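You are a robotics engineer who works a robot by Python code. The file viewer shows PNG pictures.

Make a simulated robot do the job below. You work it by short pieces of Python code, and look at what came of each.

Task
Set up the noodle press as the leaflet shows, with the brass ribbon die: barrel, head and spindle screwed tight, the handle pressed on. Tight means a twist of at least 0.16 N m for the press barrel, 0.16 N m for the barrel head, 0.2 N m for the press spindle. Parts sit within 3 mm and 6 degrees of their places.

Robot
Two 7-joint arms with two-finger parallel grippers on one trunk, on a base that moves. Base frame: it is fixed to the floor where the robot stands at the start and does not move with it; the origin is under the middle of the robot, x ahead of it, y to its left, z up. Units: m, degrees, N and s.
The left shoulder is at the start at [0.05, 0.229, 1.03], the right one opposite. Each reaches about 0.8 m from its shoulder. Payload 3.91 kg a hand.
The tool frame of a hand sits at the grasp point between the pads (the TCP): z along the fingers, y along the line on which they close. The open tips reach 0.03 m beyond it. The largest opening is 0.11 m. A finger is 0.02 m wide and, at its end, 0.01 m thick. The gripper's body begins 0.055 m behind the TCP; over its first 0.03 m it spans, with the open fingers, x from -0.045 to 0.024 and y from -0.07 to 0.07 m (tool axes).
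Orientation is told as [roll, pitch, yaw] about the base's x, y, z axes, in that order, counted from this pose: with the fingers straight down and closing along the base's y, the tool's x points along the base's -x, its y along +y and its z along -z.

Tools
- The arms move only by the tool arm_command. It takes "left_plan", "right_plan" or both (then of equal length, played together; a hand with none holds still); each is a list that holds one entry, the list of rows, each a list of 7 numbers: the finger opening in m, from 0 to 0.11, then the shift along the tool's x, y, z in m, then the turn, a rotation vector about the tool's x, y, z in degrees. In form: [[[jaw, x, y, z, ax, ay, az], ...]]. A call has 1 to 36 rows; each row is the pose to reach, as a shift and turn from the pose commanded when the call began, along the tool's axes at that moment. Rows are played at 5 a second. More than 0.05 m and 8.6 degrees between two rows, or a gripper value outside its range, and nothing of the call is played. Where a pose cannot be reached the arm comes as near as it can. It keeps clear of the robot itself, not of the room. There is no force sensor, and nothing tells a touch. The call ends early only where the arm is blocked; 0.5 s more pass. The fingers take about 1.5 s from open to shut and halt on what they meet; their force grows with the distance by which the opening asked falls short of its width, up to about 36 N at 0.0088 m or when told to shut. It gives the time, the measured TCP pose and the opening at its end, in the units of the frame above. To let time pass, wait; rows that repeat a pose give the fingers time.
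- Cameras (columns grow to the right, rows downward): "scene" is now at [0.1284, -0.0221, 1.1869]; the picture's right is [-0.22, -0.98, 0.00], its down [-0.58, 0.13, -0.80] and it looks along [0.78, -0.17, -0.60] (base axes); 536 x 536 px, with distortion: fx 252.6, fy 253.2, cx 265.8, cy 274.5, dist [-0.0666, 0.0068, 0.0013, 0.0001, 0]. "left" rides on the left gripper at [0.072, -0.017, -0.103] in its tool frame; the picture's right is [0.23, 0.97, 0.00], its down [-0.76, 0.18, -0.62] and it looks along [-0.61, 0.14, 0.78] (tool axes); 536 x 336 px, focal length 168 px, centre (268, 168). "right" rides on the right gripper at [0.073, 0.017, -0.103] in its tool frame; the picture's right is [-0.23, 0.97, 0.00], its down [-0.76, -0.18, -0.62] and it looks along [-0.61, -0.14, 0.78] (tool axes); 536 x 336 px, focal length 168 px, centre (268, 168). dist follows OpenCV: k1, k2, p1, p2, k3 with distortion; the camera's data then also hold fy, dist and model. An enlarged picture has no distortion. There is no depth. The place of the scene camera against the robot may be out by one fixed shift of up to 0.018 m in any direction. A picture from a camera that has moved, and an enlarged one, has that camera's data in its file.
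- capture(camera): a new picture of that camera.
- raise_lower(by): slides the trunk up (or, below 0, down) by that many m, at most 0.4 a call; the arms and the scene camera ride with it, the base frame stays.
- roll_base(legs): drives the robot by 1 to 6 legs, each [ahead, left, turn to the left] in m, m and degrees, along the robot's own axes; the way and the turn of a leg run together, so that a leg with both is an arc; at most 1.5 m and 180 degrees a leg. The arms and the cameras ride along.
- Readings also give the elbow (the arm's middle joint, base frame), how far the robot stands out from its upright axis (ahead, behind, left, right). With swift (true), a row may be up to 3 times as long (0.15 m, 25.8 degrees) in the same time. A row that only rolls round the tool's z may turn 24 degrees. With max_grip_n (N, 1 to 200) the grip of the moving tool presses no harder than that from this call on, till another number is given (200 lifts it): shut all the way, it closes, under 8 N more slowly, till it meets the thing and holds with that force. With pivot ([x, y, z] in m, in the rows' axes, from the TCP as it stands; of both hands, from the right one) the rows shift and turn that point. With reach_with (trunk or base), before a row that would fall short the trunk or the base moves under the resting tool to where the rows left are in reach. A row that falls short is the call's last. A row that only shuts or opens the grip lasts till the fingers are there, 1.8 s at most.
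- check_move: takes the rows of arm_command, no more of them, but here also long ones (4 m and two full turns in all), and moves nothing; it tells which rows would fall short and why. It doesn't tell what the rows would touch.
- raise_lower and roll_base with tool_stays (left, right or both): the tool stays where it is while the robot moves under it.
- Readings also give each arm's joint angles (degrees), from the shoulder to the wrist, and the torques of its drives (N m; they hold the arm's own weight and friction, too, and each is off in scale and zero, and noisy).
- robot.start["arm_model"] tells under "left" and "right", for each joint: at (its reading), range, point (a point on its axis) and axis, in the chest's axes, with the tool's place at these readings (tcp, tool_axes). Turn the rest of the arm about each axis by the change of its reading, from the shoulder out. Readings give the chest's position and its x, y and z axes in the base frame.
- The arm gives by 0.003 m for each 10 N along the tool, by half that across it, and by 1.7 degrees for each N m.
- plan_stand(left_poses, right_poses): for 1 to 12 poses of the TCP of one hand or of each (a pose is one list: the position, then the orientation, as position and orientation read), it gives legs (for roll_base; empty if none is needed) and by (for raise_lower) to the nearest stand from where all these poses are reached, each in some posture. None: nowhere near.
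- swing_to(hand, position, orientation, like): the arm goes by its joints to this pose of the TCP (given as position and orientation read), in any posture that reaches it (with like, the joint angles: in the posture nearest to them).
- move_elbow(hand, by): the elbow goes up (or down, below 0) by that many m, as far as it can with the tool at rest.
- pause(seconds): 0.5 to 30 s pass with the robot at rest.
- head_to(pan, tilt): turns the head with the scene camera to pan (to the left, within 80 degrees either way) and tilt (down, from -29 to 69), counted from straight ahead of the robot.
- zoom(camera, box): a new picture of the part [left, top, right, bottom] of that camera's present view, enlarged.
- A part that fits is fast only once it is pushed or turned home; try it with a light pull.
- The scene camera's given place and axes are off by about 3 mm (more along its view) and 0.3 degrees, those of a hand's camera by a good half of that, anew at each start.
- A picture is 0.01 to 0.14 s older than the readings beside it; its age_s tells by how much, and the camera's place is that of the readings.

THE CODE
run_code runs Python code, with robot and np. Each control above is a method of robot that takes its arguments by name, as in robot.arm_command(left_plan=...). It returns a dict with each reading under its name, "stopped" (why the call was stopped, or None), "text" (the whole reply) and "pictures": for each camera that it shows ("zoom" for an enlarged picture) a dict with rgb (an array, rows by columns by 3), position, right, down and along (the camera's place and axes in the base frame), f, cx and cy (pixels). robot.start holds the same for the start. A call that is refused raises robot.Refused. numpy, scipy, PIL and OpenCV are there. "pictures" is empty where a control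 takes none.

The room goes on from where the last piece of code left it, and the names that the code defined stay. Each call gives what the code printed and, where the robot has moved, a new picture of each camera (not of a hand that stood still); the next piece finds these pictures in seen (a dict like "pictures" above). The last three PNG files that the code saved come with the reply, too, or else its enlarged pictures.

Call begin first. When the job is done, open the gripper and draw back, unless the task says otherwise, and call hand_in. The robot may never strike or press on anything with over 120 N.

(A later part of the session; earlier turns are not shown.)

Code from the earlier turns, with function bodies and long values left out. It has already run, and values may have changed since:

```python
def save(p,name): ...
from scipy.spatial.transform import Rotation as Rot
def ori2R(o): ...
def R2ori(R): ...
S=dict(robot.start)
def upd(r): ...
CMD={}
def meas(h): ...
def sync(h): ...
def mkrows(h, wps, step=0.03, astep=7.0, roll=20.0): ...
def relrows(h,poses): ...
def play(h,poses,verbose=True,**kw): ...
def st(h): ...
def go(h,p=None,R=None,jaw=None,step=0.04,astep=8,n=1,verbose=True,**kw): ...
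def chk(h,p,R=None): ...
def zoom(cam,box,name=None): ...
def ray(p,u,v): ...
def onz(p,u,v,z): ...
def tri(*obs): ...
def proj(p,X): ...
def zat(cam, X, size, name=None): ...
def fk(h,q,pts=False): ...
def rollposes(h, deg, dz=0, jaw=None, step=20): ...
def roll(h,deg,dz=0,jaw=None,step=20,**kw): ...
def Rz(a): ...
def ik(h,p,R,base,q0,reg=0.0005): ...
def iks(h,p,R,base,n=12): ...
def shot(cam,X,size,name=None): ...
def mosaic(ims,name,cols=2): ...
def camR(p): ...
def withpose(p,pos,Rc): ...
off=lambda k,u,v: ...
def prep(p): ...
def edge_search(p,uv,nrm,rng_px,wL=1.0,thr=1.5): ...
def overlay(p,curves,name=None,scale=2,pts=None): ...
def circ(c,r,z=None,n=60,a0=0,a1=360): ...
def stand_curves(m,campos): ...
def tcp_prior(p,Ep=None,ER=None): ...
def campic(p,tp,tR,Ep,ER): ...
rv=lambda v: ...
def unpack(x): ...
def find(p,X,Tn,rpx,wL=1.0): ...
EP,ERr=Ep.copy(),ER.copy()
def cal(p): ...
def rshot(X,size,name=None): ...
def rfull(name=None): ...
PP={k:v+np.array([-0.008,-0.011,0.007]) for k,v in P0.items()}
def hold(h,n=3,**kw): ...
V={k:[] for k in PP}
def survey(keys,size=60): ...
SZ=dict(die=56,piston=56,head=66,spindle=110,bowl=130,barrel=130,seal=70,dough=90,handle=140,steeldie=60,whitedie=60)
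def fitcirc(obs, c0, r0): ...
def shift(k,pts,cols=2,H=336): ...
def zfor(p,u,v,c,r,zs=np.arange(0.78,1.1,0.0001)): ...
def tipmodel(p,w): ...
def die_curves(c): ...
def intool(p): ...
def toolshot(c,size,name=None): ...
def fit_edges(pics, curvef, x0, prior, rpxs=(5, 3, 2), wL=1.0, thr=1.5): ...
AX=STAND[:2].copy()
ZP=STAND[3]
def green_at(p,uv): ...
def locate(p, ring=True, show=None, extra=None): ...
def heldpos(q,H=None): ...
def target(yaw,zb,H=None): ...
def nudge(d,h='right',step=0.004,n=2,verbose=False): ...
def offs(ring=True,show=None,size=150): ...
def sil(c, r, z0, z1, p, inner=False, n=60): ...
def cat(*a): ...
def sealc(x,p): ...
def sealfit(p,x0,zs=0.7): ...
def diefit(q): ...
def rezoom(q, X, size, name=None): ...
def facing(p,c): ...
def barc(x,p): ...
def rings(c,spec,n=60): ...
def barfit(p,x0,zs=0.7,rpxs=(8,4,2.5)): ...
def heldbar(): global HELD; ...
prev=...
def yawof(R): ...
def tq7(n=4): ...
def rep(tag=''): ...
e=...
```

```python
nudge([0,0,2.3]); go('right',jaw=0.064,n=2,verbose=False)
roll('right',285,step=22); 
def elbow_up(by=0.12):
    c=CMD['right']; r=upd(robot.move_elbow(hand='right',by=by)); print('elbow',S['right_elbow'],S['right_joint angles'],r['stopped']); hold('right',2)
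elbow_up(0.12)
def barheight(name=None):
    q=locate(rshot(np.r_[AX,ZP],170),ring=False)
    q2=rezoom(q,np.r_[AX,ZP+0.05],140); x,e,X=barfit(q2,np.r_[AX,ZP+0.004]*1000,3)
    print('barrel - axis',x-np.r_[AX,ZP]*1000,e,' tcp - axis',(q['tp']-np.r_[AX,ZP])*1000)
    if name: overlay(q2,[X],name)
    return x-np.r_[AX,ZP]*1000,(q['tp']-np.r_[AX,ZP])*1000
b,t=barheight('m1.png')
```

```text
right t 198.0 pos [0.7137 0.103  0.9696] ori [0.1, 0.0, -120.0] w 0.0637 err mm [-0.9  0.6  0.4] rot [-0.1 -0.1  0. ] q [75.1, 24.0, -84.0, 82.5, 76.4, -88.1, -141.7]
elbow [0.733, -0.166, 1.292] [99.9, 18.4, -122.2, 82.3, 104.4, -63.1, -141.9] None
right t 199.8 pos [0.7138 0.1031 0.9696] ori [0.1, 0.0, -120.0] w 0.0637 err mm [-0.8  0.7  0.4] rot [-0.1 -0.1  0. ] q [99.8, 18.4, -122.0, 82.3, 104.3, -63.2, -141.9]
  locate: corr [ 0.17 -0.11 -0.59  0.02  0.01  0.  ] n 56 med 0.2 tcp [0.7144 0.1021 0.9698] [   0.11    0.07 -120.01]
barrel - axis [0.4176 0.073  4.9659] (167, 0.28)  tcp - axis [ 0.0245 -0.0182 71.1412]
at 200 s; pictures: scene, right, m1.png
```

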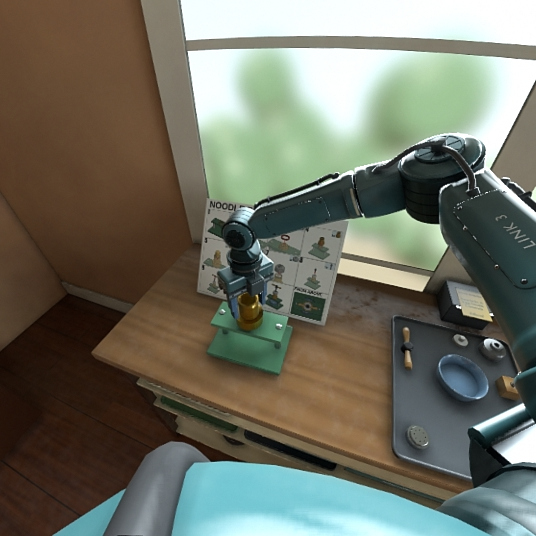

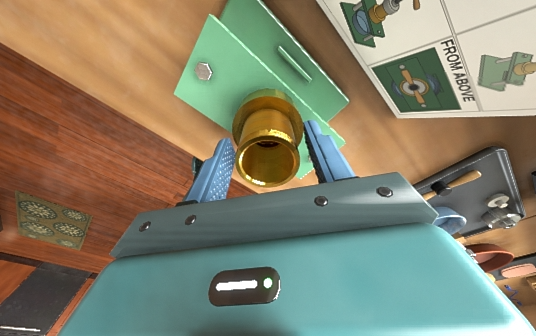

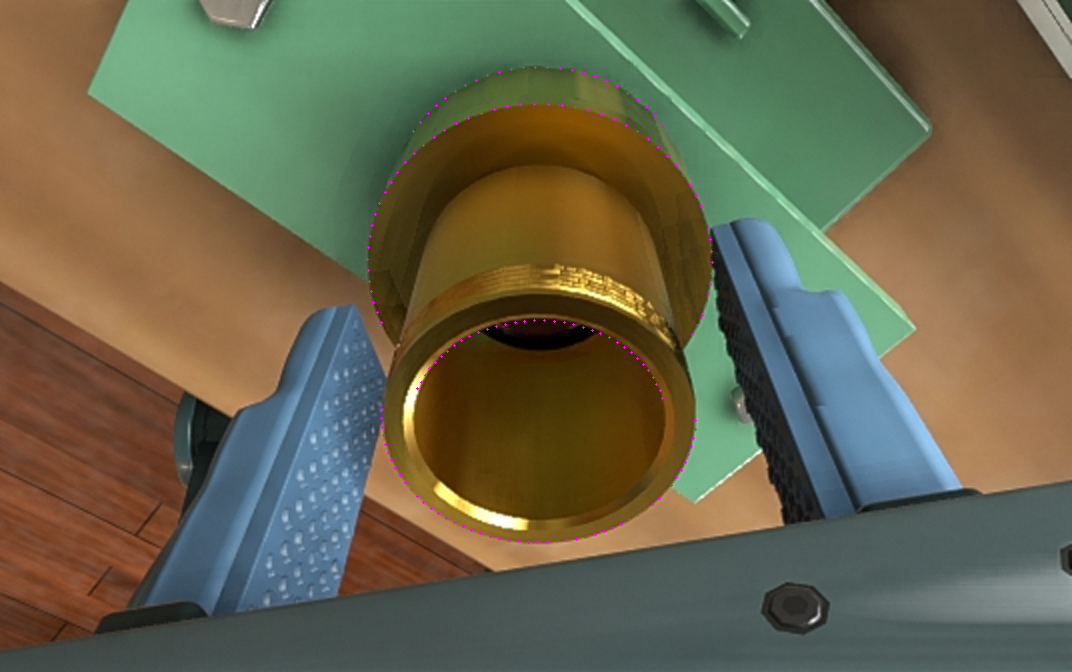

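```python
go('right',jaw=0.0,n=2,max_grip_n=200,verbose=False); hold('right',2,verbose=False); rep('grip')
nudge([0,0,-2.2]); rep('press')
for i in range(6):
    roll('right',-48,dz=-0.0001,step=16,verbose=False); hold('right',1,verbose=False); rep()
    if abs(S['right_joint torques'][6])>0.3: break
heldbar(); s=shot('scene',np.r_[AX,ZP+0.03]+[0.002,0.009,-0.005],60,'z1.png')
```

```text
grip yaw -120.0 lag 0.0 err [-0.8  0.6  0.4] z 0.9696 tq [14.2, -0.09, 5.28, -0.64, -0.1, 0.22, 0.11] w 0.0459
press yaw -120.0 lag 0.0 err [-0.8  0.6  2.6] z 0.9696 tq [12.43, 0.22, 4.83, -0.66, 0.02, 0.29, 0.01] w 0.0459
 yaw -168.0 lag 0.2 err [-0.7  0.4  2.5] z 0.9694 tq [12.77, 0.74, 4.1, -1.84, -0.29, 0.16, 0.04] w 0.046
 yaw 144.0 lag 0.1 err [-0.7  0.3  2.4] z 0.9692 tq [13.16, 0.04, 4.9, -1.32, -0.29, 0.57, 0.18] w 0.046
 yaw 96.0 lag 0.1 err [-0.8 -0.1  1.2] z 0.9679 tq [12.83, 0.13, 4.38, -1.66, -0.28, 0.56, 0.11] w 0.046
 yaw 48.0 lag -0.1 err [-1.  -0.1  1.1] z 0.9677 tq [12.85, 0.16, 4.67, -1.57, -0.2, 0.54, 0.11] w 0.046
 yaw -0.0 lag 0.0 err [-1.   0.1  1. ] z 0.9675 tq [12.61, -0.06, 4.48, -1.56, -0.25, 0.5, 0.11] w 0.046
 yaw -48.0 lag 0.0 err [-0.8 -0.1  1.8] z 0.9682 tq [12.7, 0.23, 4.53, -1.55, -0.24, 0.54, 0.11] w 0.046
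barrel in hand [ -0.3362   0.1902 -66.0746] (159, 0.35)
at 210 s; pictures: scene, right, z1.png
```

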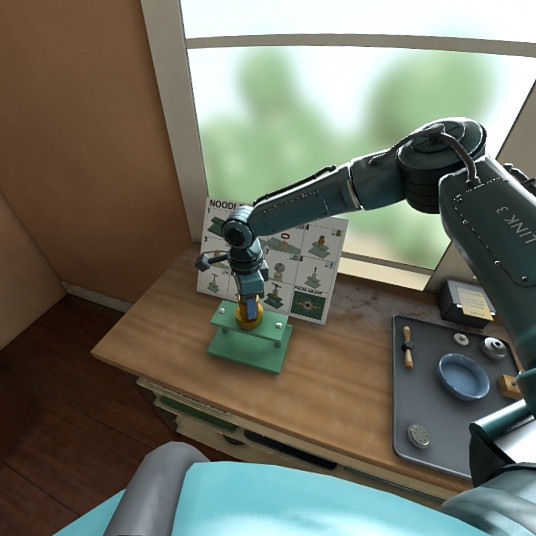

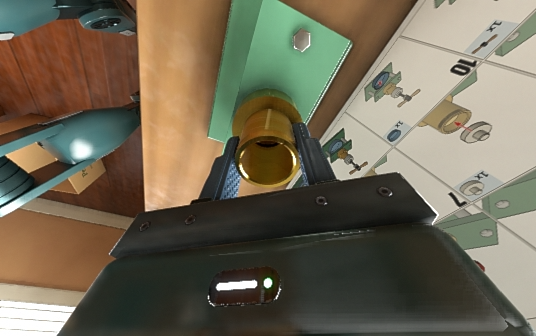

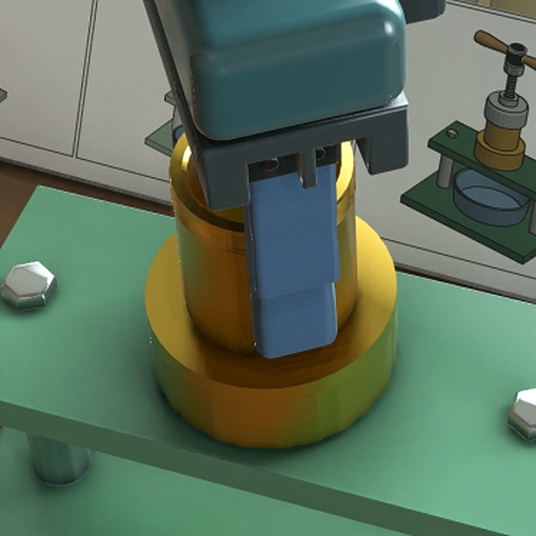

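```python
def setz(z): 
    p,R=CMD['right']; go('right',[p[0],p[1],z],step=0.004,verbose=False)
def windback(open_w,to=240):
    go('right',jaw=open_w,n=2,verbose=False)
    y=yawof(CMD['right'][1]); y=y+360 if y<-80 else y
    roll('right',to-y,step=22,verbose=False); hold('right',2,verbose=False)
def stroke(grip,total=288,stepdeg=24,pitch=1.5,lim=0.3,press=0.0,quiet=False):
    go('right',jaw=0.0,n=2,max_grip_n=grip,verbose=False); hold('right',2,verbose=False); rep('grip')
    if press: nudge([0,0,-press])
    T=[]
    for i in range(int(total/stepdeg)):
        roll('right',-stepdeg,dz=-pitch/1000*stepdeg/360,step=12,verbose=False); T.append(S['right_joint torques'][6])
        if not quiet: rep()
        if abs(T[-1])>lim: print('torque up after',(i+1)*stepdeg,T); return True
    print('free',T); rep(); return False
nudge([0,0,1.2]); windback(0.064); b,t=barheight()
done=stroke(12,quiet=True)
if not done:
    windback(0.064); b,t=barheight(); done=stroke(12,quiet=True)
s=shot('scene',np.r_[AX,ZP+0.03]+[0.002,0.009,-0.005],60,'z1.png')
```

```text
locate: corr [ 0.12 -0.66  0.47  0.01  0.01  0.02] n 51 med 0.23 tcp [0.7152 0.1018 0.9675] [   0.04    0.18 -120.14]
barrel - axis [0.3725 0.1017 3.6726] (167, 0.25)  tcp - axis [ 0.7939 -0.3873 68.8966]
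grip yaw -120.0 lag -0.1 err [-1.   0.9 -1. ] z 0.9666 tq [13.92, 0.15, 6.02, 0.01, 0.01, 0.09, 0.05] w 0.0465
free [0.15, 0.06, 0.16, 0.15, 0.13, 0.15, 0.08, 0.16, 0.11, 0.11, 0.12, 0.18]
 yaw -48.0 lag 0.2 err [-0.2  0.4  0.1] z 0.9665 tq [17.2, 0.76, 7.09, -2.12, -0.4, 0.25, 0.18] w 0.0465
  locate: corr [ 0.26 -1.3   0.74 -0.    0.01  0.03] n 52 med 0.24 tcp [0.7149 0.1016 0.967 ] [  -0.09   -0.26 -120.09]
barrel - axis [0.3373 0.1243 2.4371] (165, 0.25)  tcp - axis [ 0.4516 -0.5282 68.3694]
grip yaw -120.0 lag -0.2 err [-0.7  1.2 -0.7] z 0.9657 tq [13.79, 0.14, 6.2, 1.07, -0.02, 0.07, 0.07] w 0.047
free [0.11, 0.13, 0.14, 0.21, 0.12, 0.11, 0.13, 0.12, 0.16, 0.14, 0.16, 0.18]
 yaw -48.0 lag -0.4 err [-1.5  0.9  0.4] z 0.9656 tq [13.95, 1.71, 6.3, 0.4, -0.5, -0.16, 0.18] w 0.047
at 247 s; pictures: scene, z1.png
```

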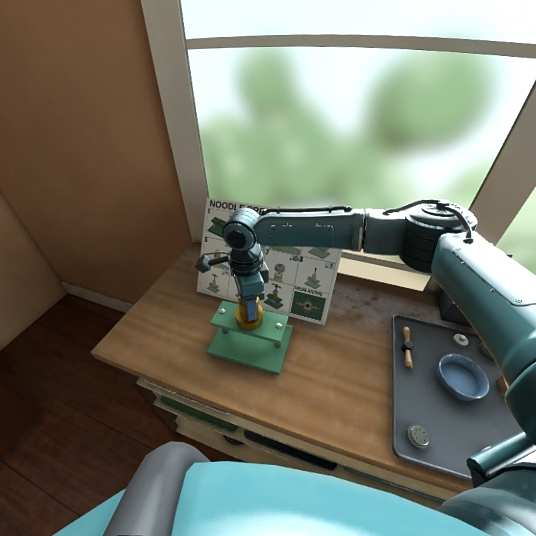

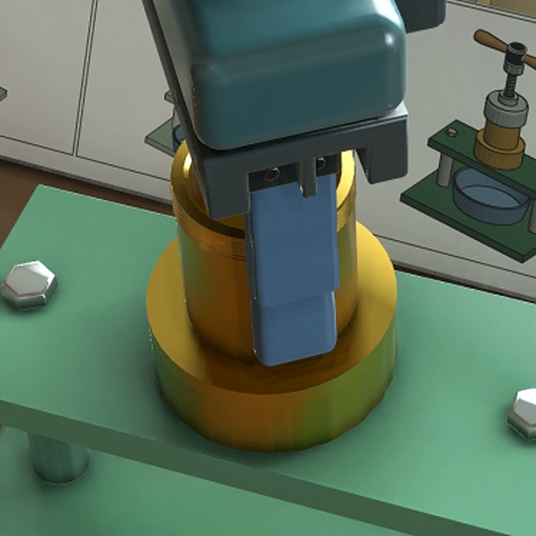

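```python
windback(0.064); b,t=barheight(); 
nudge([(b-t)[0]*.7,(b-t)[1]*.7,0])
done=stroke(12,stepdeg=12,lim=0.3,quiet=True); rep()
s=shot('scene',np.r_[AX,ZP+0.03]+[0.002,0.009,-0.005],60,'z1.png')
```

```text
locate: corr [ 0.56 -0.13  0.72  0.01  0.    0.01] n 51 med 0.17 tcp [0.7148 0.1019 0.9655] [   0.05   -0.23 -120.01]
barrel - axis [0.4448 0.0875 1.1975] (166, 0.28)  tcp - axis [ 0.4294 -0.2837 66.8266]
grip yaw -120.0 lag 0.1 err [-0.1 -0.6 -0.8] z 0.9644 tq [14.54, 0.34, 6.31, -0.22, -0.42, 0.31, 0.1] w 0.0457
torque up after 60 [0.14, 0.12, 0.16, 0.14, 0.4]
 yaw -180.0 lag 0.6 err [-0.2 -0.8 -0.8] z 0.9641 tq [13.81, -0.14, 6.29, -0.16, 0.19, -0.14, 0.4] w 0.0469
at 259 s; pictures: scene, right, z1.png
```

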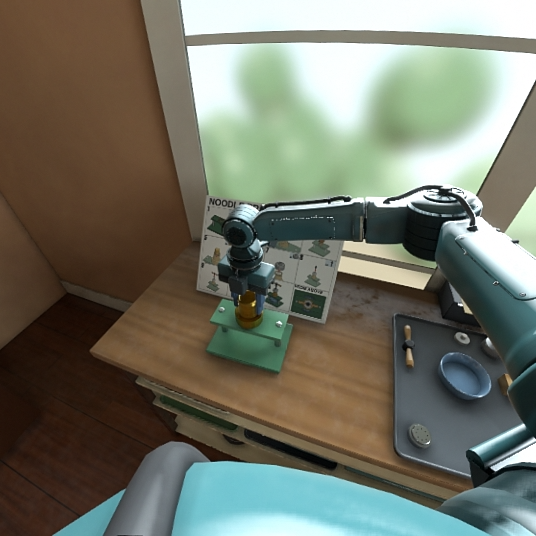

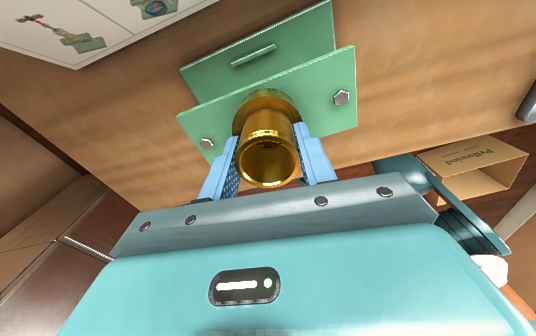

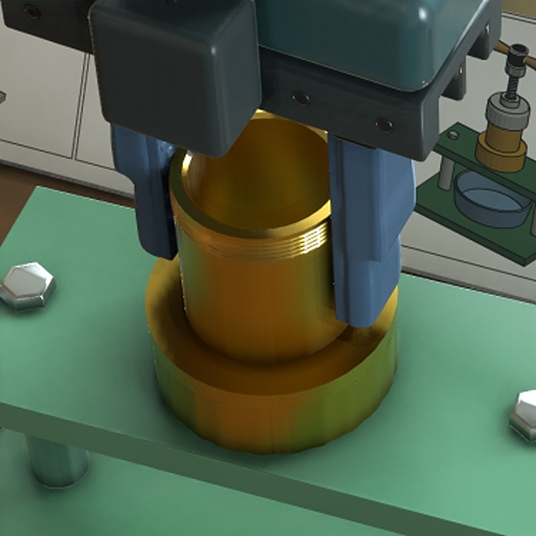

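```python
for i in range(4):
    roll('right',-4,step=4,verbose=False); rep()
print(tq7(3))
q=locate(rshot(np.r_[AX,ZP],170),ring=False,show='m1.png')
```

```text
yaw 176.0 lag 0.2 err [-0.1 -0.8 -0.7] z 0.9642 tq [15.07, 0.48, 6.73, 0.94, -0.18, 0.36, 0.24] w 0.0469
 yaw 172.0 lag 0.5 err [ 0.2 -0.9 -0.4] z 0.9645 tq [14.64, 0.54, 7.09, 1.0, -0.05, 0.4, 0.26] w 0.047
 yaw 168.0 lag 0.4 err [ 0.4 -1.  -0. ] z 0.9649 tq [15.04, -0.67, 6.87, 0.5, 0.11, -0.06, 0.26] w 0.0465
 yaw 164.0 lag -0.0 err [-0.4 -0.9  0.9] z 0.9658 tq [14.8, -0.44, 6.96, 0.54, 0.13, 0.07, 0.07] w 0.0462
[14.91   -0.0633  6.8567  0.85   -0.02    0.3033  0.05  ]
  locate: corr [ 0.29  0.62 -0.15 -0.02  0.01 -0.  ] n 51 med 0.2 tcp [0.7151 0.1023 0.9665] [  0.04  -0.14 163.86]
at 263 s; pictures: scene, right, m1.png
```

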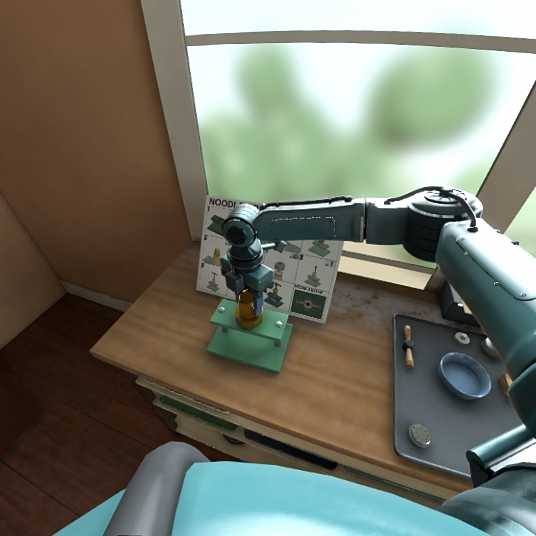

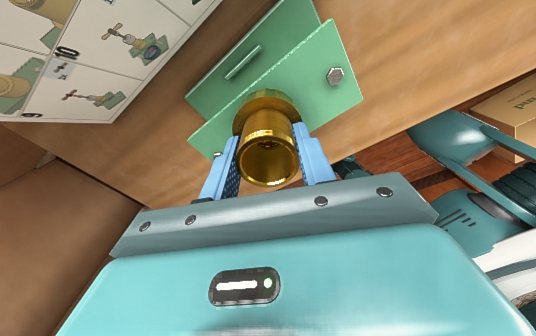

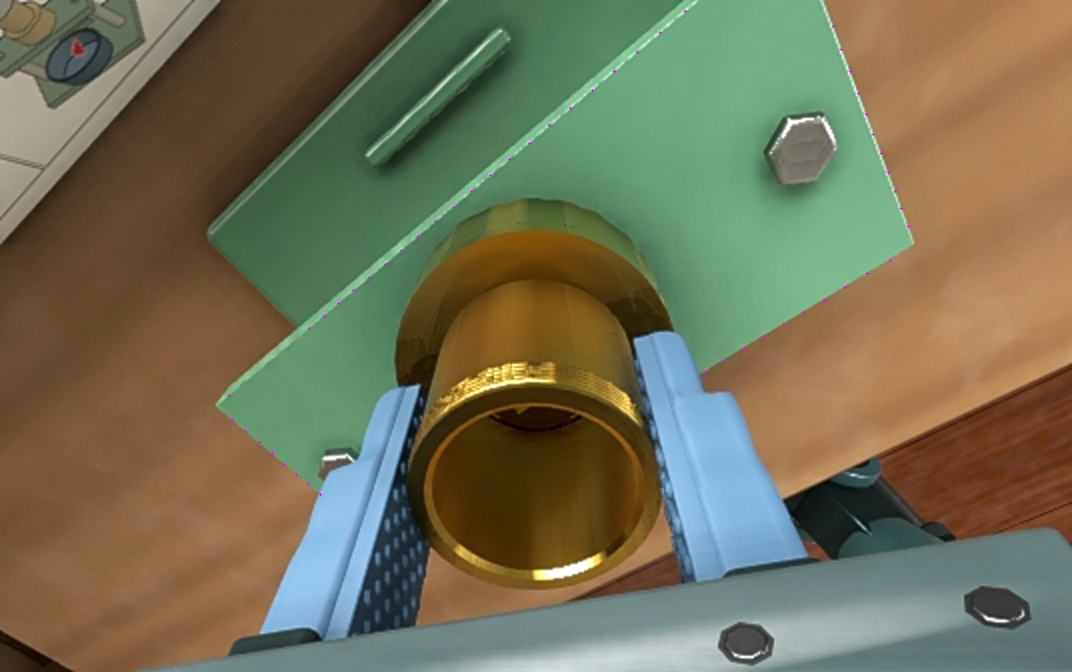

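```python
go('right',jaw=0.06,n=2,verbose=False); hold('right',2,verbose=False); rep('open'); base7=tq7(3)[6]; print(base7)
za=toolshot([0,0,-0.03],100)
go('right',jaw=0.0,n=2,max_grip_n=25,verbose=False); hold('right',2,verbose=False); rep('grip')
cnt=0
for i in range(14):
    roll('right',-1.5,step=4,verbose=False); rep()
    if S['right_joint torques'][6]>0.40: 
        cnt+=1
        if cnt>=2 or S['right_joint torques'][6]>0.5: break
print(tq7(3)); rep()
zb=toolshot([0,0,-0.03],100); mosaic([za,zb],'m1.png')
```

```text
open yaw 164.0 lag -0.1 err [-0.7  0.5  0.5] z 0.9654 tq [14.08, -0.08, 5.85, 1.05, -0.01, 0.13, 0.09] w 0.0599
0.10333333333333333
grip yaw 164.0 lag -0.1 err [-0.9  0.1  0.6] z 0.9655 tq [14.15, -0.46, 6.32, 0.64, 0.03, 0.24, 0.0] w 0.0457
 yaw 162.5 lag 0.1 err [-0.7  0.2  0.6] z 0.9655 tq [13.8, -0.52, 6.43, 0.48, 0.08, -0.01, 0.14] w 0.0455
 yaw 161.0 lag 0.6 err [-0.9  0.1  0.6] z 0.9655 tq [16.34, 0.86, 7.88, 0.94, 0.04, -0.05, 0.5] w 0.0451
 yaw 159.5 lag 1.1 err [-0.8  0.1  0.6] z 0.9655 tq [15.41, -0.2, 7.6, 0.45, 0.12, 0.47, 0.85] w 0.0452
[15.4333 -0.4467  7.66    0.4133  0.2133  0.6667  0.7533]
 yaw 159.5 lag 1.0 err [-0.8  0.1  0.6] z 0.9655 tq [15.35, -0.64, 7.63, 0.48, 0.2, 0.63, 0.81] w 0.0452
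at 272 s; pictures: scene, right, m1.png
```

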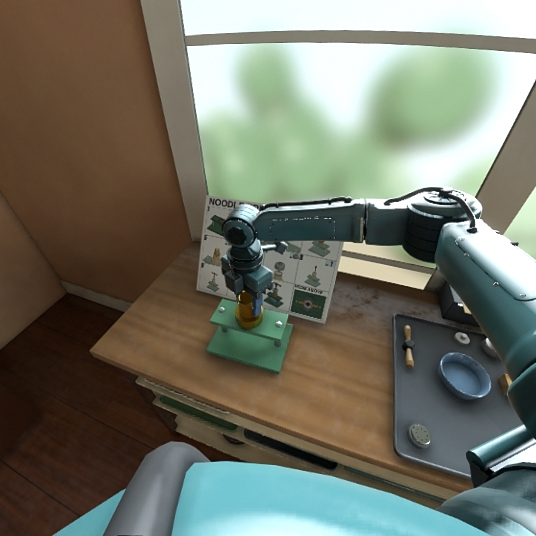

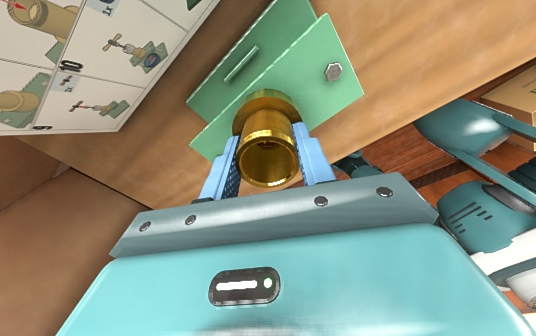

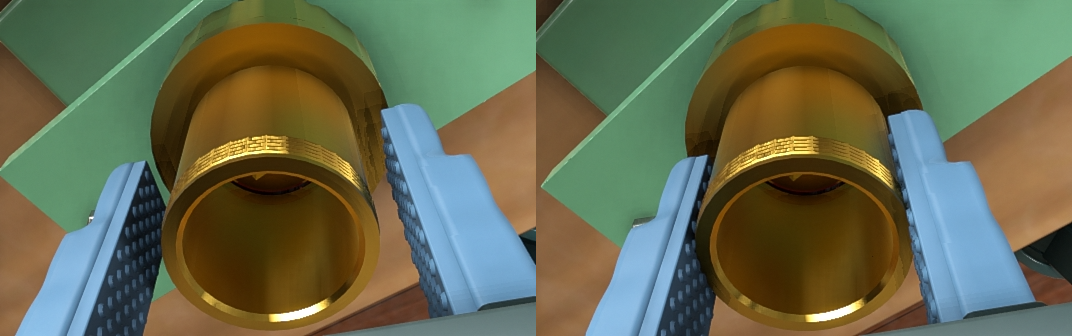

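```python
go('right',jaw=0.064,n=2,verbose=False); roll('right',80,verbose=False); hold('right',2)
b,t=barheight()
go('right',[AX[0],AX[1],1.04],step=0.015); hold('right',2)
b,t=barheight()
# put the camera right above the bore
Rw=CMD['right'][1]; cam=Rw@EP
go('right',[AX[0]-cam[0]*0.9,AX[1]-cam[1]*0.9,1.05],step=0.02); hold('right',2)
p=rshot(np.r_[AX,ZP+0.05],80,'z1.png')
```

```text
right t 275.2 pos [0.7133 0.1026 0.9658] ori [-0.2, 0.0, -120.6] w 0.0645 err mm [-1.3 -0.   0.9] rot [ 0.1  0.2 -0.1] q [87.4, 23.9, -100.5, 82.9, 89.3, -78.0, -139.9]
  locate: corr [ 1.04 -0.59 -0.06  0.01  0.    0.02] n 52 med 0.21 tcp [0.7147 0.1015 0.9661] [  -0.24   -0.03 -120.63]
barrel - axis [0.3543 0.1227 1.0901] (166, 0.26)  tcp - axis [ 0.269  -0.6756 67.4679]
right t 276.8 pos [0.7132 0.1025 1.0388] ori [-0.3, 0.0, -120.8] w 0.0645 err mm [-1.2  0.3 -1.2] rot [ 0.2  0.3 -0.3] q [93.4, 25.1, -95.7, 85.0, 93.6, -85.8, -139.4]
right t 277.3 pos [0.7133 0.1025 1.0383] ori [-0.3, 0.0, -120.8] w 0.0645 err mm [-1.1  0.3 -1.7] rot [ 0.2  0.3 -0.3] q [93.4, 25.0, -95.8, 85.0, 93.7, -85.8, -139.4]
  locate: corr [-0.63 -0.9  -0.37 -0.03  0.    0.03] n 68 med 0.16 tcp [0.7127 0.1016 1.0388] [  -0.26   -0.05 -120.77]
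barrel - axis [-1.1543 -0.1149 -0.0612] (166, 0.15)  tcp - axis [ -1.7102  -0.5725 140.1286]
right t 278.5 pos [0.6671 0.0533 1.048 ] ori [-0.2, 0.1, -120.8] w 0.0645 err mm [-0.1 -0.6 -2. ] rot [ 0.2  0.1 -0.3] q [96.6, 32.1, -96.4, 103.2, 94.9, -85.7, -128.4]
right t 279.0 pos [0.6673 0.0536 1.048 ] ori [-0.3, 0.0, -120.8] w 0.0645 err mm [ 0.1 -0.3 -2. ] rot [ 0.2  0.3 -0.3] q [96.6, 32.0, -96.4, 103.0, 95.0, -85.7, -128.6]
at 279 s; pictures: scene, right, z1.png
```

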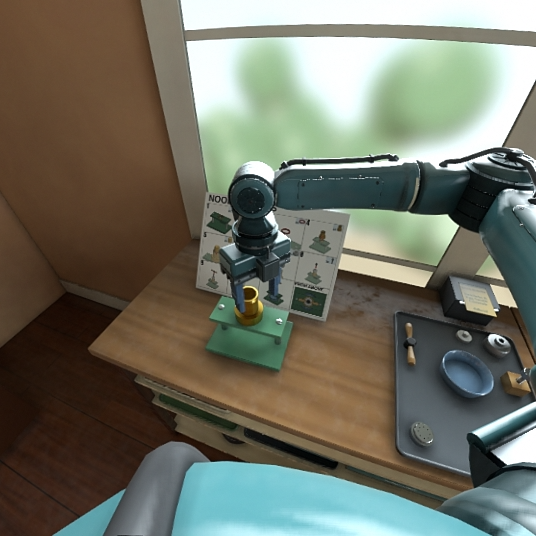

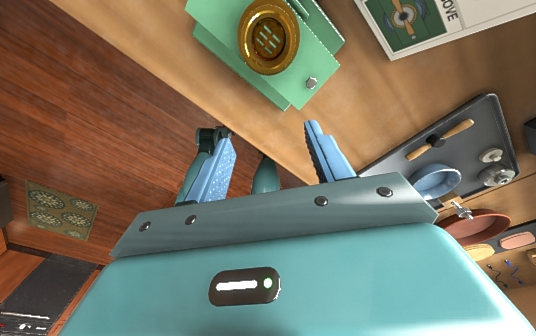

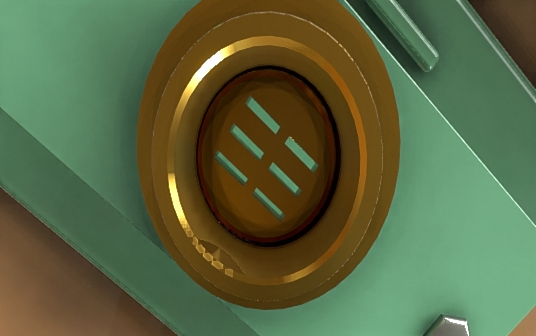

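```python
go('right',[0.72,0.0,1.05],jaw=0.09,verbose=False); roll('right',-130,verbose=False)
go('right',[0.75,-0.2,1.03],[0,0,90],step=0.035,verbose=False)
go('right',[0.74,-0.45,0.99],[0,0,80],step=0.035,verbose=False)
PP['dough']=np.array([0.669,-0.5595,0.838]); V['dough']=[]
go('right',[0.669,-0.5595,0.93],[0,0,80],step=0.03); hold('right',2); survey(['dough'],SZ)
for a in(80,-160):
    roll('right',a,verbose=False); hold('right',2); survey(['dough'],SZ)
def doughc(x,p):
    x=x/1000; a=facing(p,x); return rings([x[0],x[1],0],[(x[3],x[2],a+100,a+260),(x[3],x[4],a-75,a+75)],90)
x,e=fit_edges(V['dough'],doughc,[669,-559.5,846,17.5,808],[3,3,3,2,1],rpxs=(8,4,2.5),wL=0.5); print(x,e); DOx=x
mosaic([overlay(p,[doughc(x,p)[0]],scale=1) for p in V['dough']],'m1.png')
```

```text
right t 287.1 pos [ 0.6681 -0.5595  0.9303] ori [-0.1, -0.3, 80.1] w 0.0903 err mm [-0.9  0.   0.3] rot [ 0.3 -0.2  0.1] q [81.3, 142.4, -112.5, 115.6, 84.3, -61.7, -66.7]
right t 287.6 pos [ 0.6683 -0.5592  0.9303] ori [-0.1, -0.3, 80.1] w 0.0903 err mm [-0.7  0.3  0.3] rot [ 0.3 -0.2  0.1] q [81.3, 142.3, -112.6, 115.6, 84.2, -61.8, -66.6]
right t 289.3 pos [ 0.6674 -0.5597  0.9292] ori [-0.1, -0.1, 160.1] w 0.0903 err mm [-1.6 -0.2 -0.8] rot [0.1 0.1 0.1] q [70.5, 138.7, -111.6, 115.5, 89.3, -52.8, -145.7]
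right t 291.8 pos [ 0.667  -0.5597  0.9289] ori [-0.3, 0.1, 0.3] w 0.0903 err mm [-2.  -0.2 -1.1] rot [-0.3  0.1  0.3] q [67.8, 138.2, -111.0, 115.9, 90.2, -50.8, 14.6]
[ 668.4724 -559.5284  844.6178   17.1828  808.4588] (231, 0.24)
at 292 s; pictures: scene, right, m1.png
```

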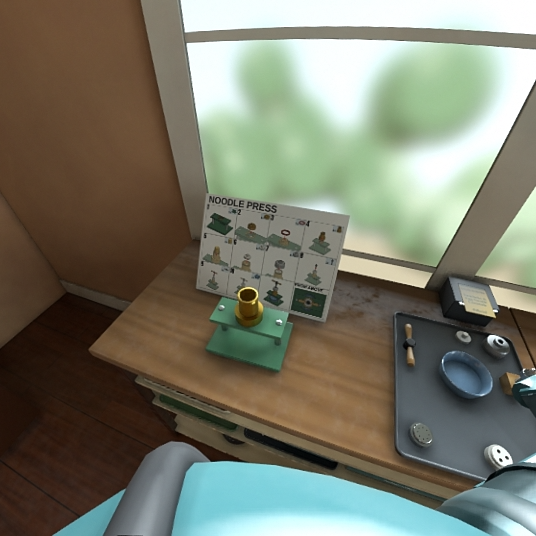

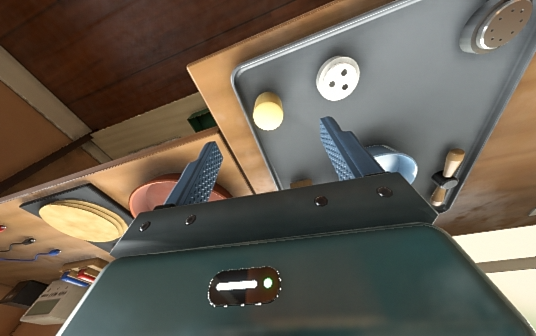

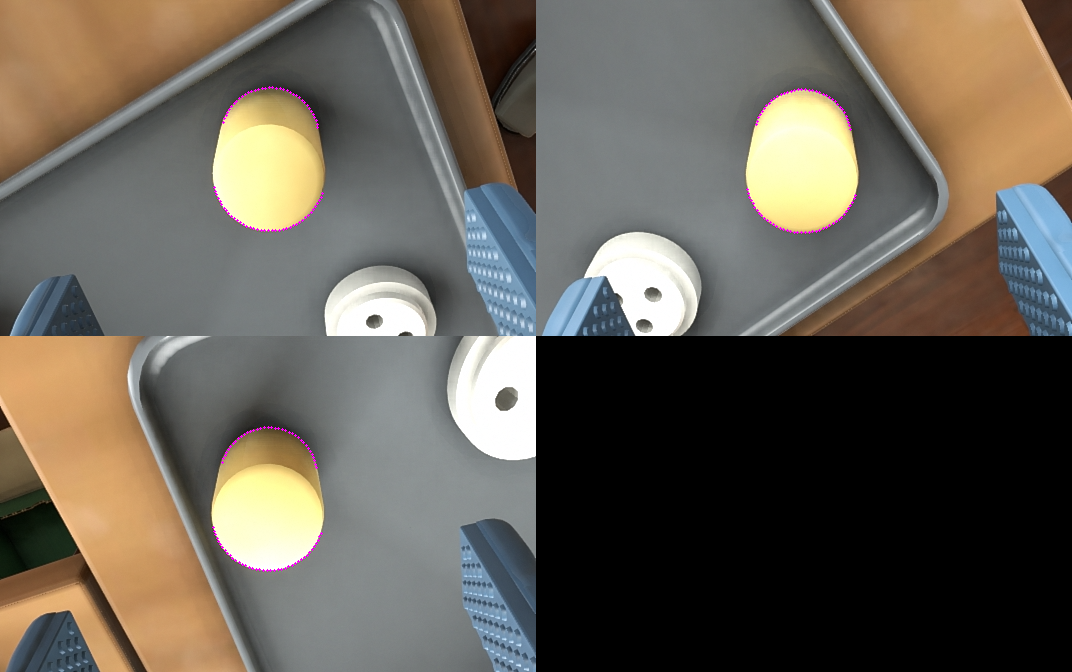

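```python
DO=np.array([0.6685,-0.5595,0.8075])
def dofit(p,x0,zs=0.7,rpxs=(10,5,2.5)):
    f=lambda x,p: doughc(np.r_[x[0],x[1],x[2]+37.1,17.2,x[2]+0.9],p)
    x,e=fit_edges([p],f,x0,[3,3,zs],rpxs=rpxs,wL=0.5); return x,e,f(x,p)[0]
go('right',jaw=0.054,verbose=False); roll('right',60,verbose=False)
go('right',[DO[0],DO[1],0.89],step=0.015); hold('right',2)
p=rshot(DO+[0,0,0.025],100); x,e,X=dofit(p,DO*1000); print(x,e,p['tp'])
if np.linalg.norm(x[:2]-DO[:2]*1000)<3 and e[0]>60:
    d=x-p['tp']*1000; nudge([d[0],d[1],d[2]+57],step=0.008)
    p=rshot(DO+[0,0,0.025],100); x,e,X=dofit(p,DO*1000); print(x,e,p['tp'],'rel',x-p['tp']*1000)
overlay(p,[X],'m1.png')
```

```text
right t 295.3 pos [ 0.6702 -0.5599  0.8896] ori [-0.2, -0.1, 59.9] w 0.0538 err mm [ 1.7 -0.4 -0.4] rot [-0.  -0.2 -0.1] q [71.9, 133.7, -119.4, 112.1, 85.9, -45.8, -42.8]
right t 295.8 pos [ 0.6705 -0.5597  0.8898] ori [-0.2, -0.1, 59.9] w 0.0538 err mm [ 2.  -0.2 -0.2] rot [-0.  -0.2 -0.1] q [71.8, 133.6, -119.4, 112.1, 85.9, -45.8, -42.7]
[ 669.5415 -559.5846  807.3722] (77, 0.21) [ 0.6699 -0.5593  0.8903]
[ 668.9266 -560.1582  807.8946] (77, 0.33) [ 0.6683 -0.5603  0.8652] rel [  0.5975   0.1634 -57.2973]
at 297 s; pictures: scene, right, m1.png
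```

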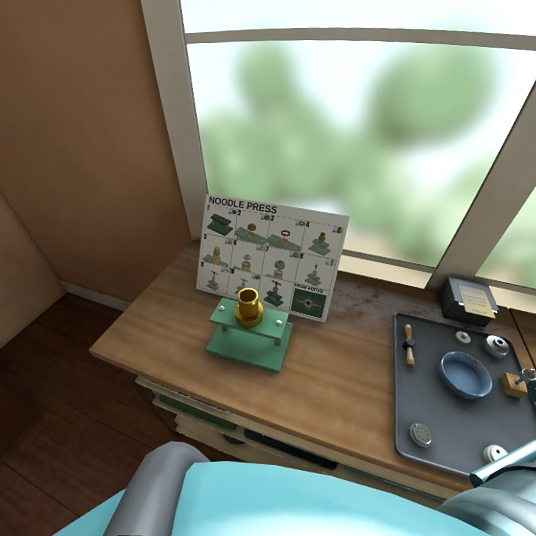

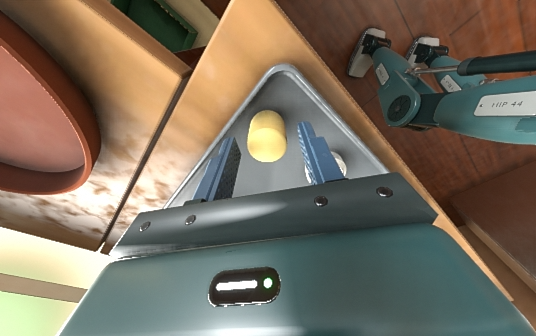

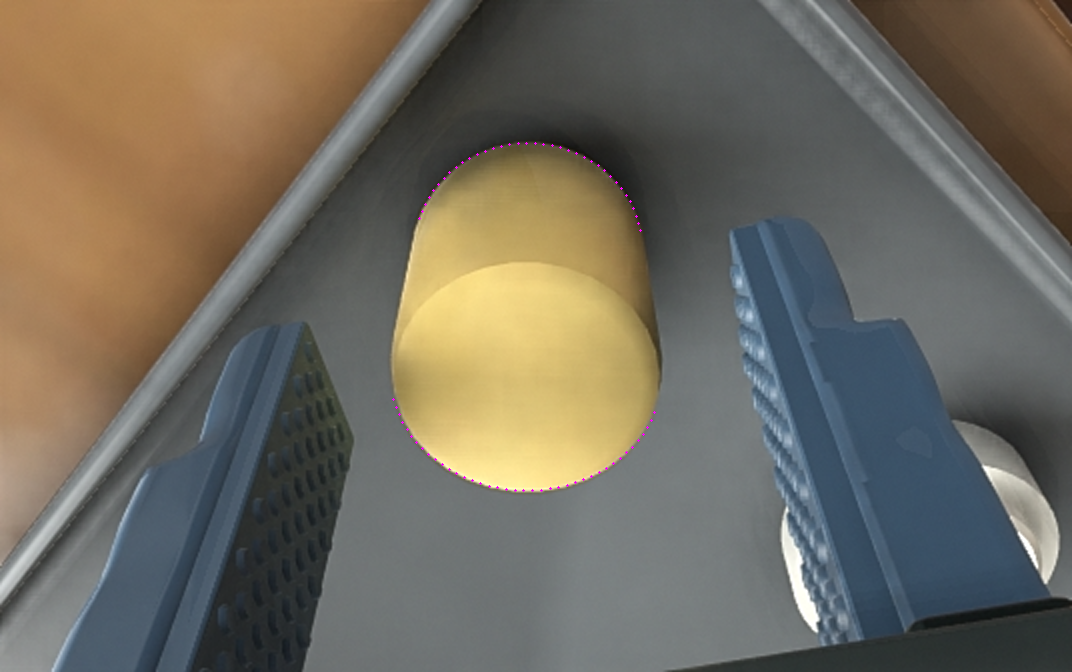

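```python
go('right',jaw=0.0,n=2,max_grip_n=7); hold('right',4)
p1=toolshot([0,0,-0.035],100)
nudge([0,0,20],step=0.007); go('right',[0.68,-0.55,0.96],step=0.025); hold('right',2)
p2=toolshot([0,0,-0.035],100)
for p in(p1,p2):
    q=intool(p); x,e,X=dofit(q,[0,0,-57.3],0.7); print(x,e)
HELD=x/1000
if S['right_width']>0.028:
    go('right',[0.75,-0.4,1.02],step=0.035,verbose=False)
    go('right',[0.75,-0.15,1.06],step=0.035,verbose=False)
    go('right',target(60,1.0),step=0.035); hold('right',2)
    q=intool(toolshot([0,0,-0.035],100)); x,e,X=dofit(q,HELD*1000,0.7); print(x,e); HELD=x/1000
    ZB=ZP+0.074
    q=locate(rshot(np.r_[AX,ZP],130),ring=False)
    q2=rezoom(q,np.r_[AX,ZB],110); x,e,X=barfit(q2,np.r_[AX,ZP+0.001]*1000,0.3); print('barrel',x-np.r_[AX,ZP]*1000,e,'held',(heldpos(q)-np.r_[AX,ZB])*1000)
    overlay(q2,[X],'m1.png')
```

```text
right t 299.4 pos [ 0.6681 -0.5603  0.8638] ori [-0.2, -0.1, 59.9] w 0.0342 err mm [-0.1 -0.5 -0.3] rot [-0.  -0.2 -0.1] q [74.2, 130.9, -124.5, 109.6, 83.9, -42.6, -41.5]
right t 300.3 pos [ 0.6681 -0.5603  0.8638] ori [-0.2, -0.1, 59.9] w 0.0342 err mm [-0.1 -0.5 -0.3] rot [-0.  -0.2 -0.1] q [74.2, 130.9, -124.5, 109.6, 83.9, -42.6, -41.5]
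right t 303.0 pos [ 0.6808 -0.5509  0.9614] ori [-0.2, -0.1, 59.9] w 0.0342 err mm [ 0.8 -0.9  1.4] rot [-0.  -0.2 -0.1] q [66.3, 139.4, -104.0, 117.4, 93.5, -55.6, -44.9]
right t 303.5 pos [ 0.6808 -0.5509  0.9615] ori [-0.2, -0.1, 59.9] w 0.0342 err mm [ 0.8 -0.9  1.5] rot [-0.  -0.2 -0.1] q [66.3, 139.5, -104.0, 117.4, 93.6, -55.6, -44.9]
[  0.2999   0.1927 -56.6589] (77, 0.33)
[  0.2956   0.1727 -56.6065] (77, 0.37)
right t 309.2 pos [0.7127 0.1031 1.0576] ori [-0.2, 0.0, 59.8] w 0.0342 err mm [-1.7  1.3  1. ] rot [-0.1 -0.2 -0.2] q [79.9, 23.1, -72.3, 84.8, 79.1, -102.7, 39.6]
right t 309.7 pos [0.7134 0.1019 1.0574] ori [-0.2, -0.1, 59.9] w 0.0342 err mm [-1.   0.1  0.8] rot [-0.  -0.2 -0.1] q [79.7, 23.3, -72.3, 85.2, 79.0, -102.5, 39.7]
[  0.131    0.2539 -56.3498] (76, 0.36)
  locate: corr [-0.25 -0.16 -0.6   0.    0.01 -0.04] n 58 med 0.11 tcp [0.7129 0.1023 1.0572] [-0.19 -0.1  59.75]
barrel [-0.2445  0.0509  0.8311] (149, 0.3) held [-1.4061  0.3773 28.1801]
at 310 s; pictures: scene, right, m1.png
```

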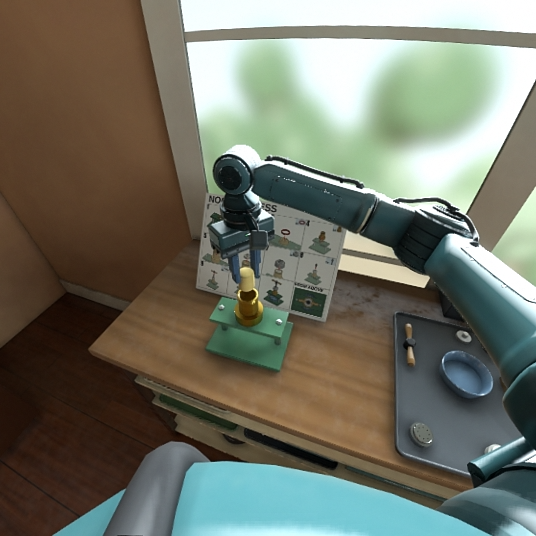

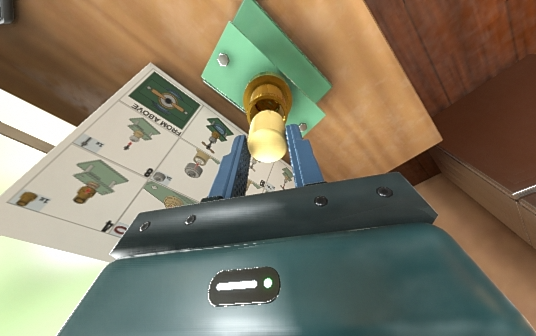

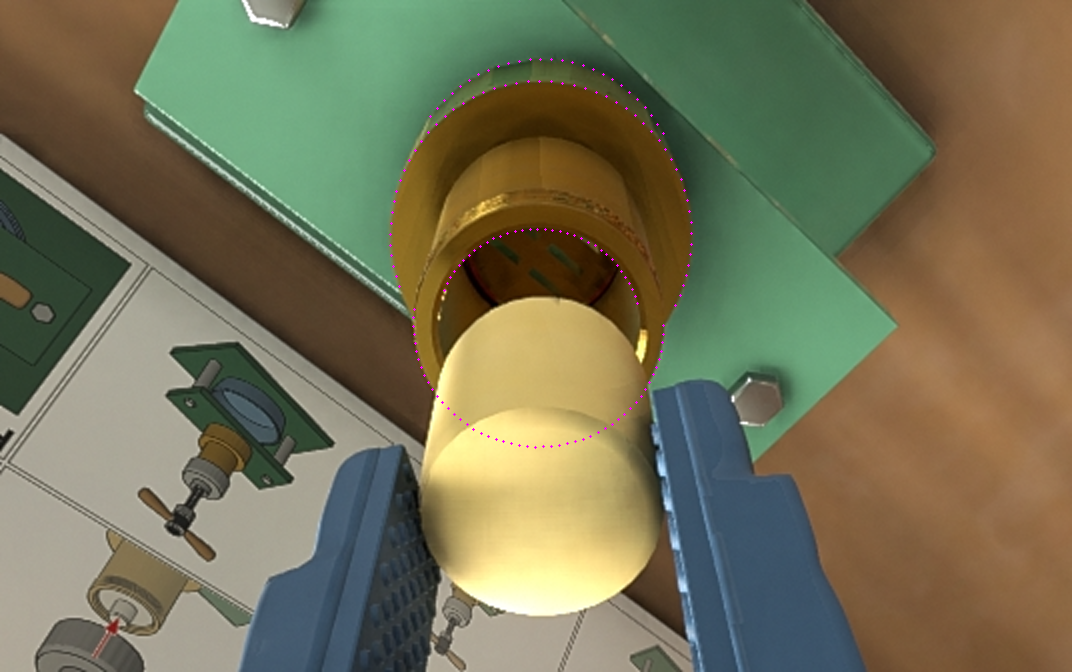

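```python
def offs2(zref,size=140,show=None):
    q=locate(rshot(np.r_[AX,ZP+0.01],size),ring=False,show=show); e=(heldpos(q)-np.r_[AX,zref])*1000; print('held - ref mm',np.round(e,2),'cmd z',round(CMD['right'][0][2],4),'tq',S['right_joint torques']); return e
nudge([1.3,-0.3,-23],step=0.006); e=offs2(ZB)
nudge([-e[0]*.8,-e[1]*.8,-3]); e=offs2(ZB)
if np.linalg.norm(e[:2])<0.9:
    nudge([-e[0]*.7,-e[1]*.7,-8],step=0.003); e=offs2(ZB)
    nudge([-e[0]*.7,-e[1]*.7,-(e[2]+24.5)],step=0.004); e=offs2(ZB)
s=shot('scene',np.r_[AX,ZB]+[0.002,0.009,-0.005],60,'z1.png')
```

```text
locate: corr [ 0.48 -0.31  0.79 -0.01 -0.01 -0.02] n 48 med 0.29 tcp [0.7163 0.1015 1.0346] [-0.18 -0.11 59.74]
held - ref mm [ 1.95 -0.4   5.67] cmd z 1.0336 tq [13.55, -0.12, 5.93, 1.92, -0.02, 0.22, 0.05]
  locate: corr [ 0.2   0.27  0.03  0.03  0.01 -0.06] n 56 med 0.31 tcp [0.715 0.102 1.031] [-0.18 -0.1  59.75]
held - ref mm [0.6  0.05 2.04] cmd z 1.0306 tq [14.59, -0.3, 6.16, 1.91, 0.01, 0.12, 0.1]
  locate: corr [-0.65  0.33 -1.19  0.02  0.03 -0.06] n 55 med 0.16 tcp [0.7145 0.1018 1.0228] [-0.13 -0.11 59.79]
held - ref mm [ 0.11 -0.11 -6.21] cmd z 1.0226 tq [14.22, 0.59, 6.03, 1.99, 0.03, 0.13, 0.08]
  locate: corr [-0.   -0.22 -0.2   0.01  0.01 -0.05] n 55 med 0.18 tcp [0.7138 0.1014 1.0042] [-0.17 -0.09 59.8 ]
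held - ref mm [ -0.61  -0.54 -24.73] cmd z 1.0043 tq [13.96, 0.43, 5.95, 1.99, 0.01, 0.1, 0.09]
at 316 s; pictures: scene, right, z1.png
```

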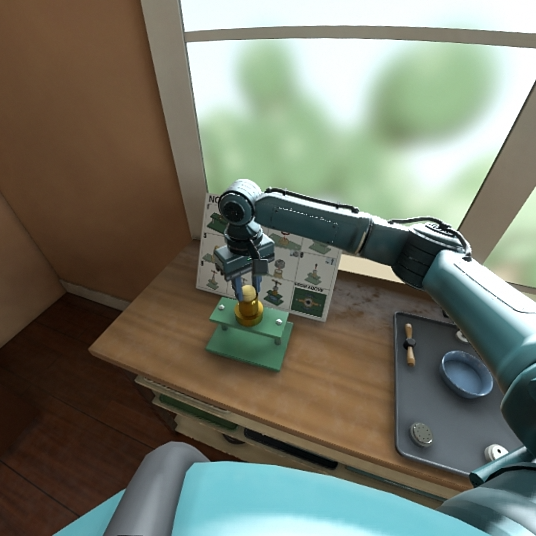

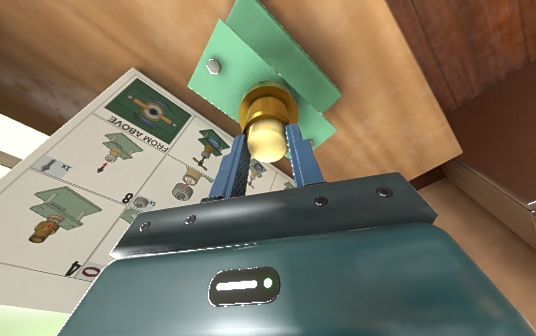

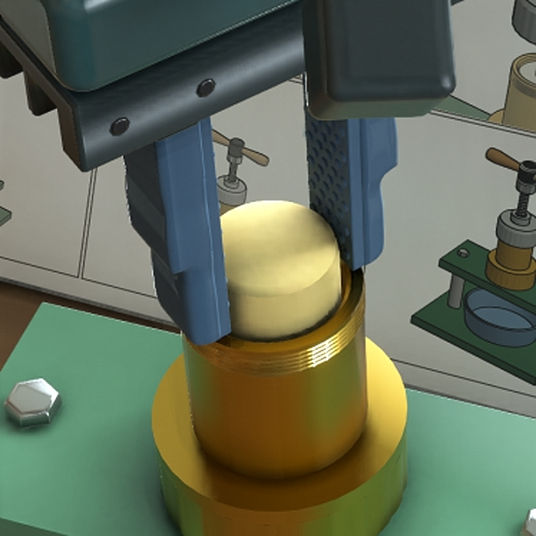

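```python
nudge([0.3,0.3,-0.7])
go('right',jaw=0.04,n=2,verbose=False); hold('right',3,verbose=False)
go('right',CMD['right'][0]+[0,0,0.035],jaw=0.06,step=0.012); hold('right',2)
qs=[]
for a in(0,100):
    if a: roll('right',a,verbose=False); hold('right',2,verbose=False)
    q=locate(rshot(np.r_[AX,ZP+0.01],140),ring=False); qs.append(rezoom(q,np.r_[AX,ZB-0.005],70))
mosaic([overlay(q,[circ(AX,0.0172,ZP+0.020+0.0371),circ(AX,0.0235,ZB)],scale=2) for q in qs],'m1.png',1)
```

```text
right t 319.2 pos [0.714  0.0997 1.0387] ori [-0.2, -0.2, 59.9] w 0.06 err mm [ 0.  -2.5  0.1] rot [ 0.1 -0.3 -0.1] q [77.5, 23.6, -72.3, 85.4, 77.1, -101.3, 39.2]
right t 319.7 pos [0.714  0.0998 1.0383] ori [-0.2, -0.1, 59.9] w 0.06 err mm [ 0.  -2.4 -0.3] rot [-0.  -0.2 -0.1] q [77.5, 23.6, -72.4, 85.4, 77.1, -101.3, 39.2]
  locate: corr [-0.11  0.81 -0.14  0.02  0.01 -0.03] n 52 med 0.18 tcp [0.7139 0.101  1.0391] [-0.17 -0.13 59.83]
  locate: corr [-0.45 -0.19 -0.55  0.01 -0.    0.05] n 66 med 0.22 tcp [0.7136 0.1018 1.0386] [ -0.01  -0.22 160.13]
at 322 s; pictures: scene, right, m1.png
```

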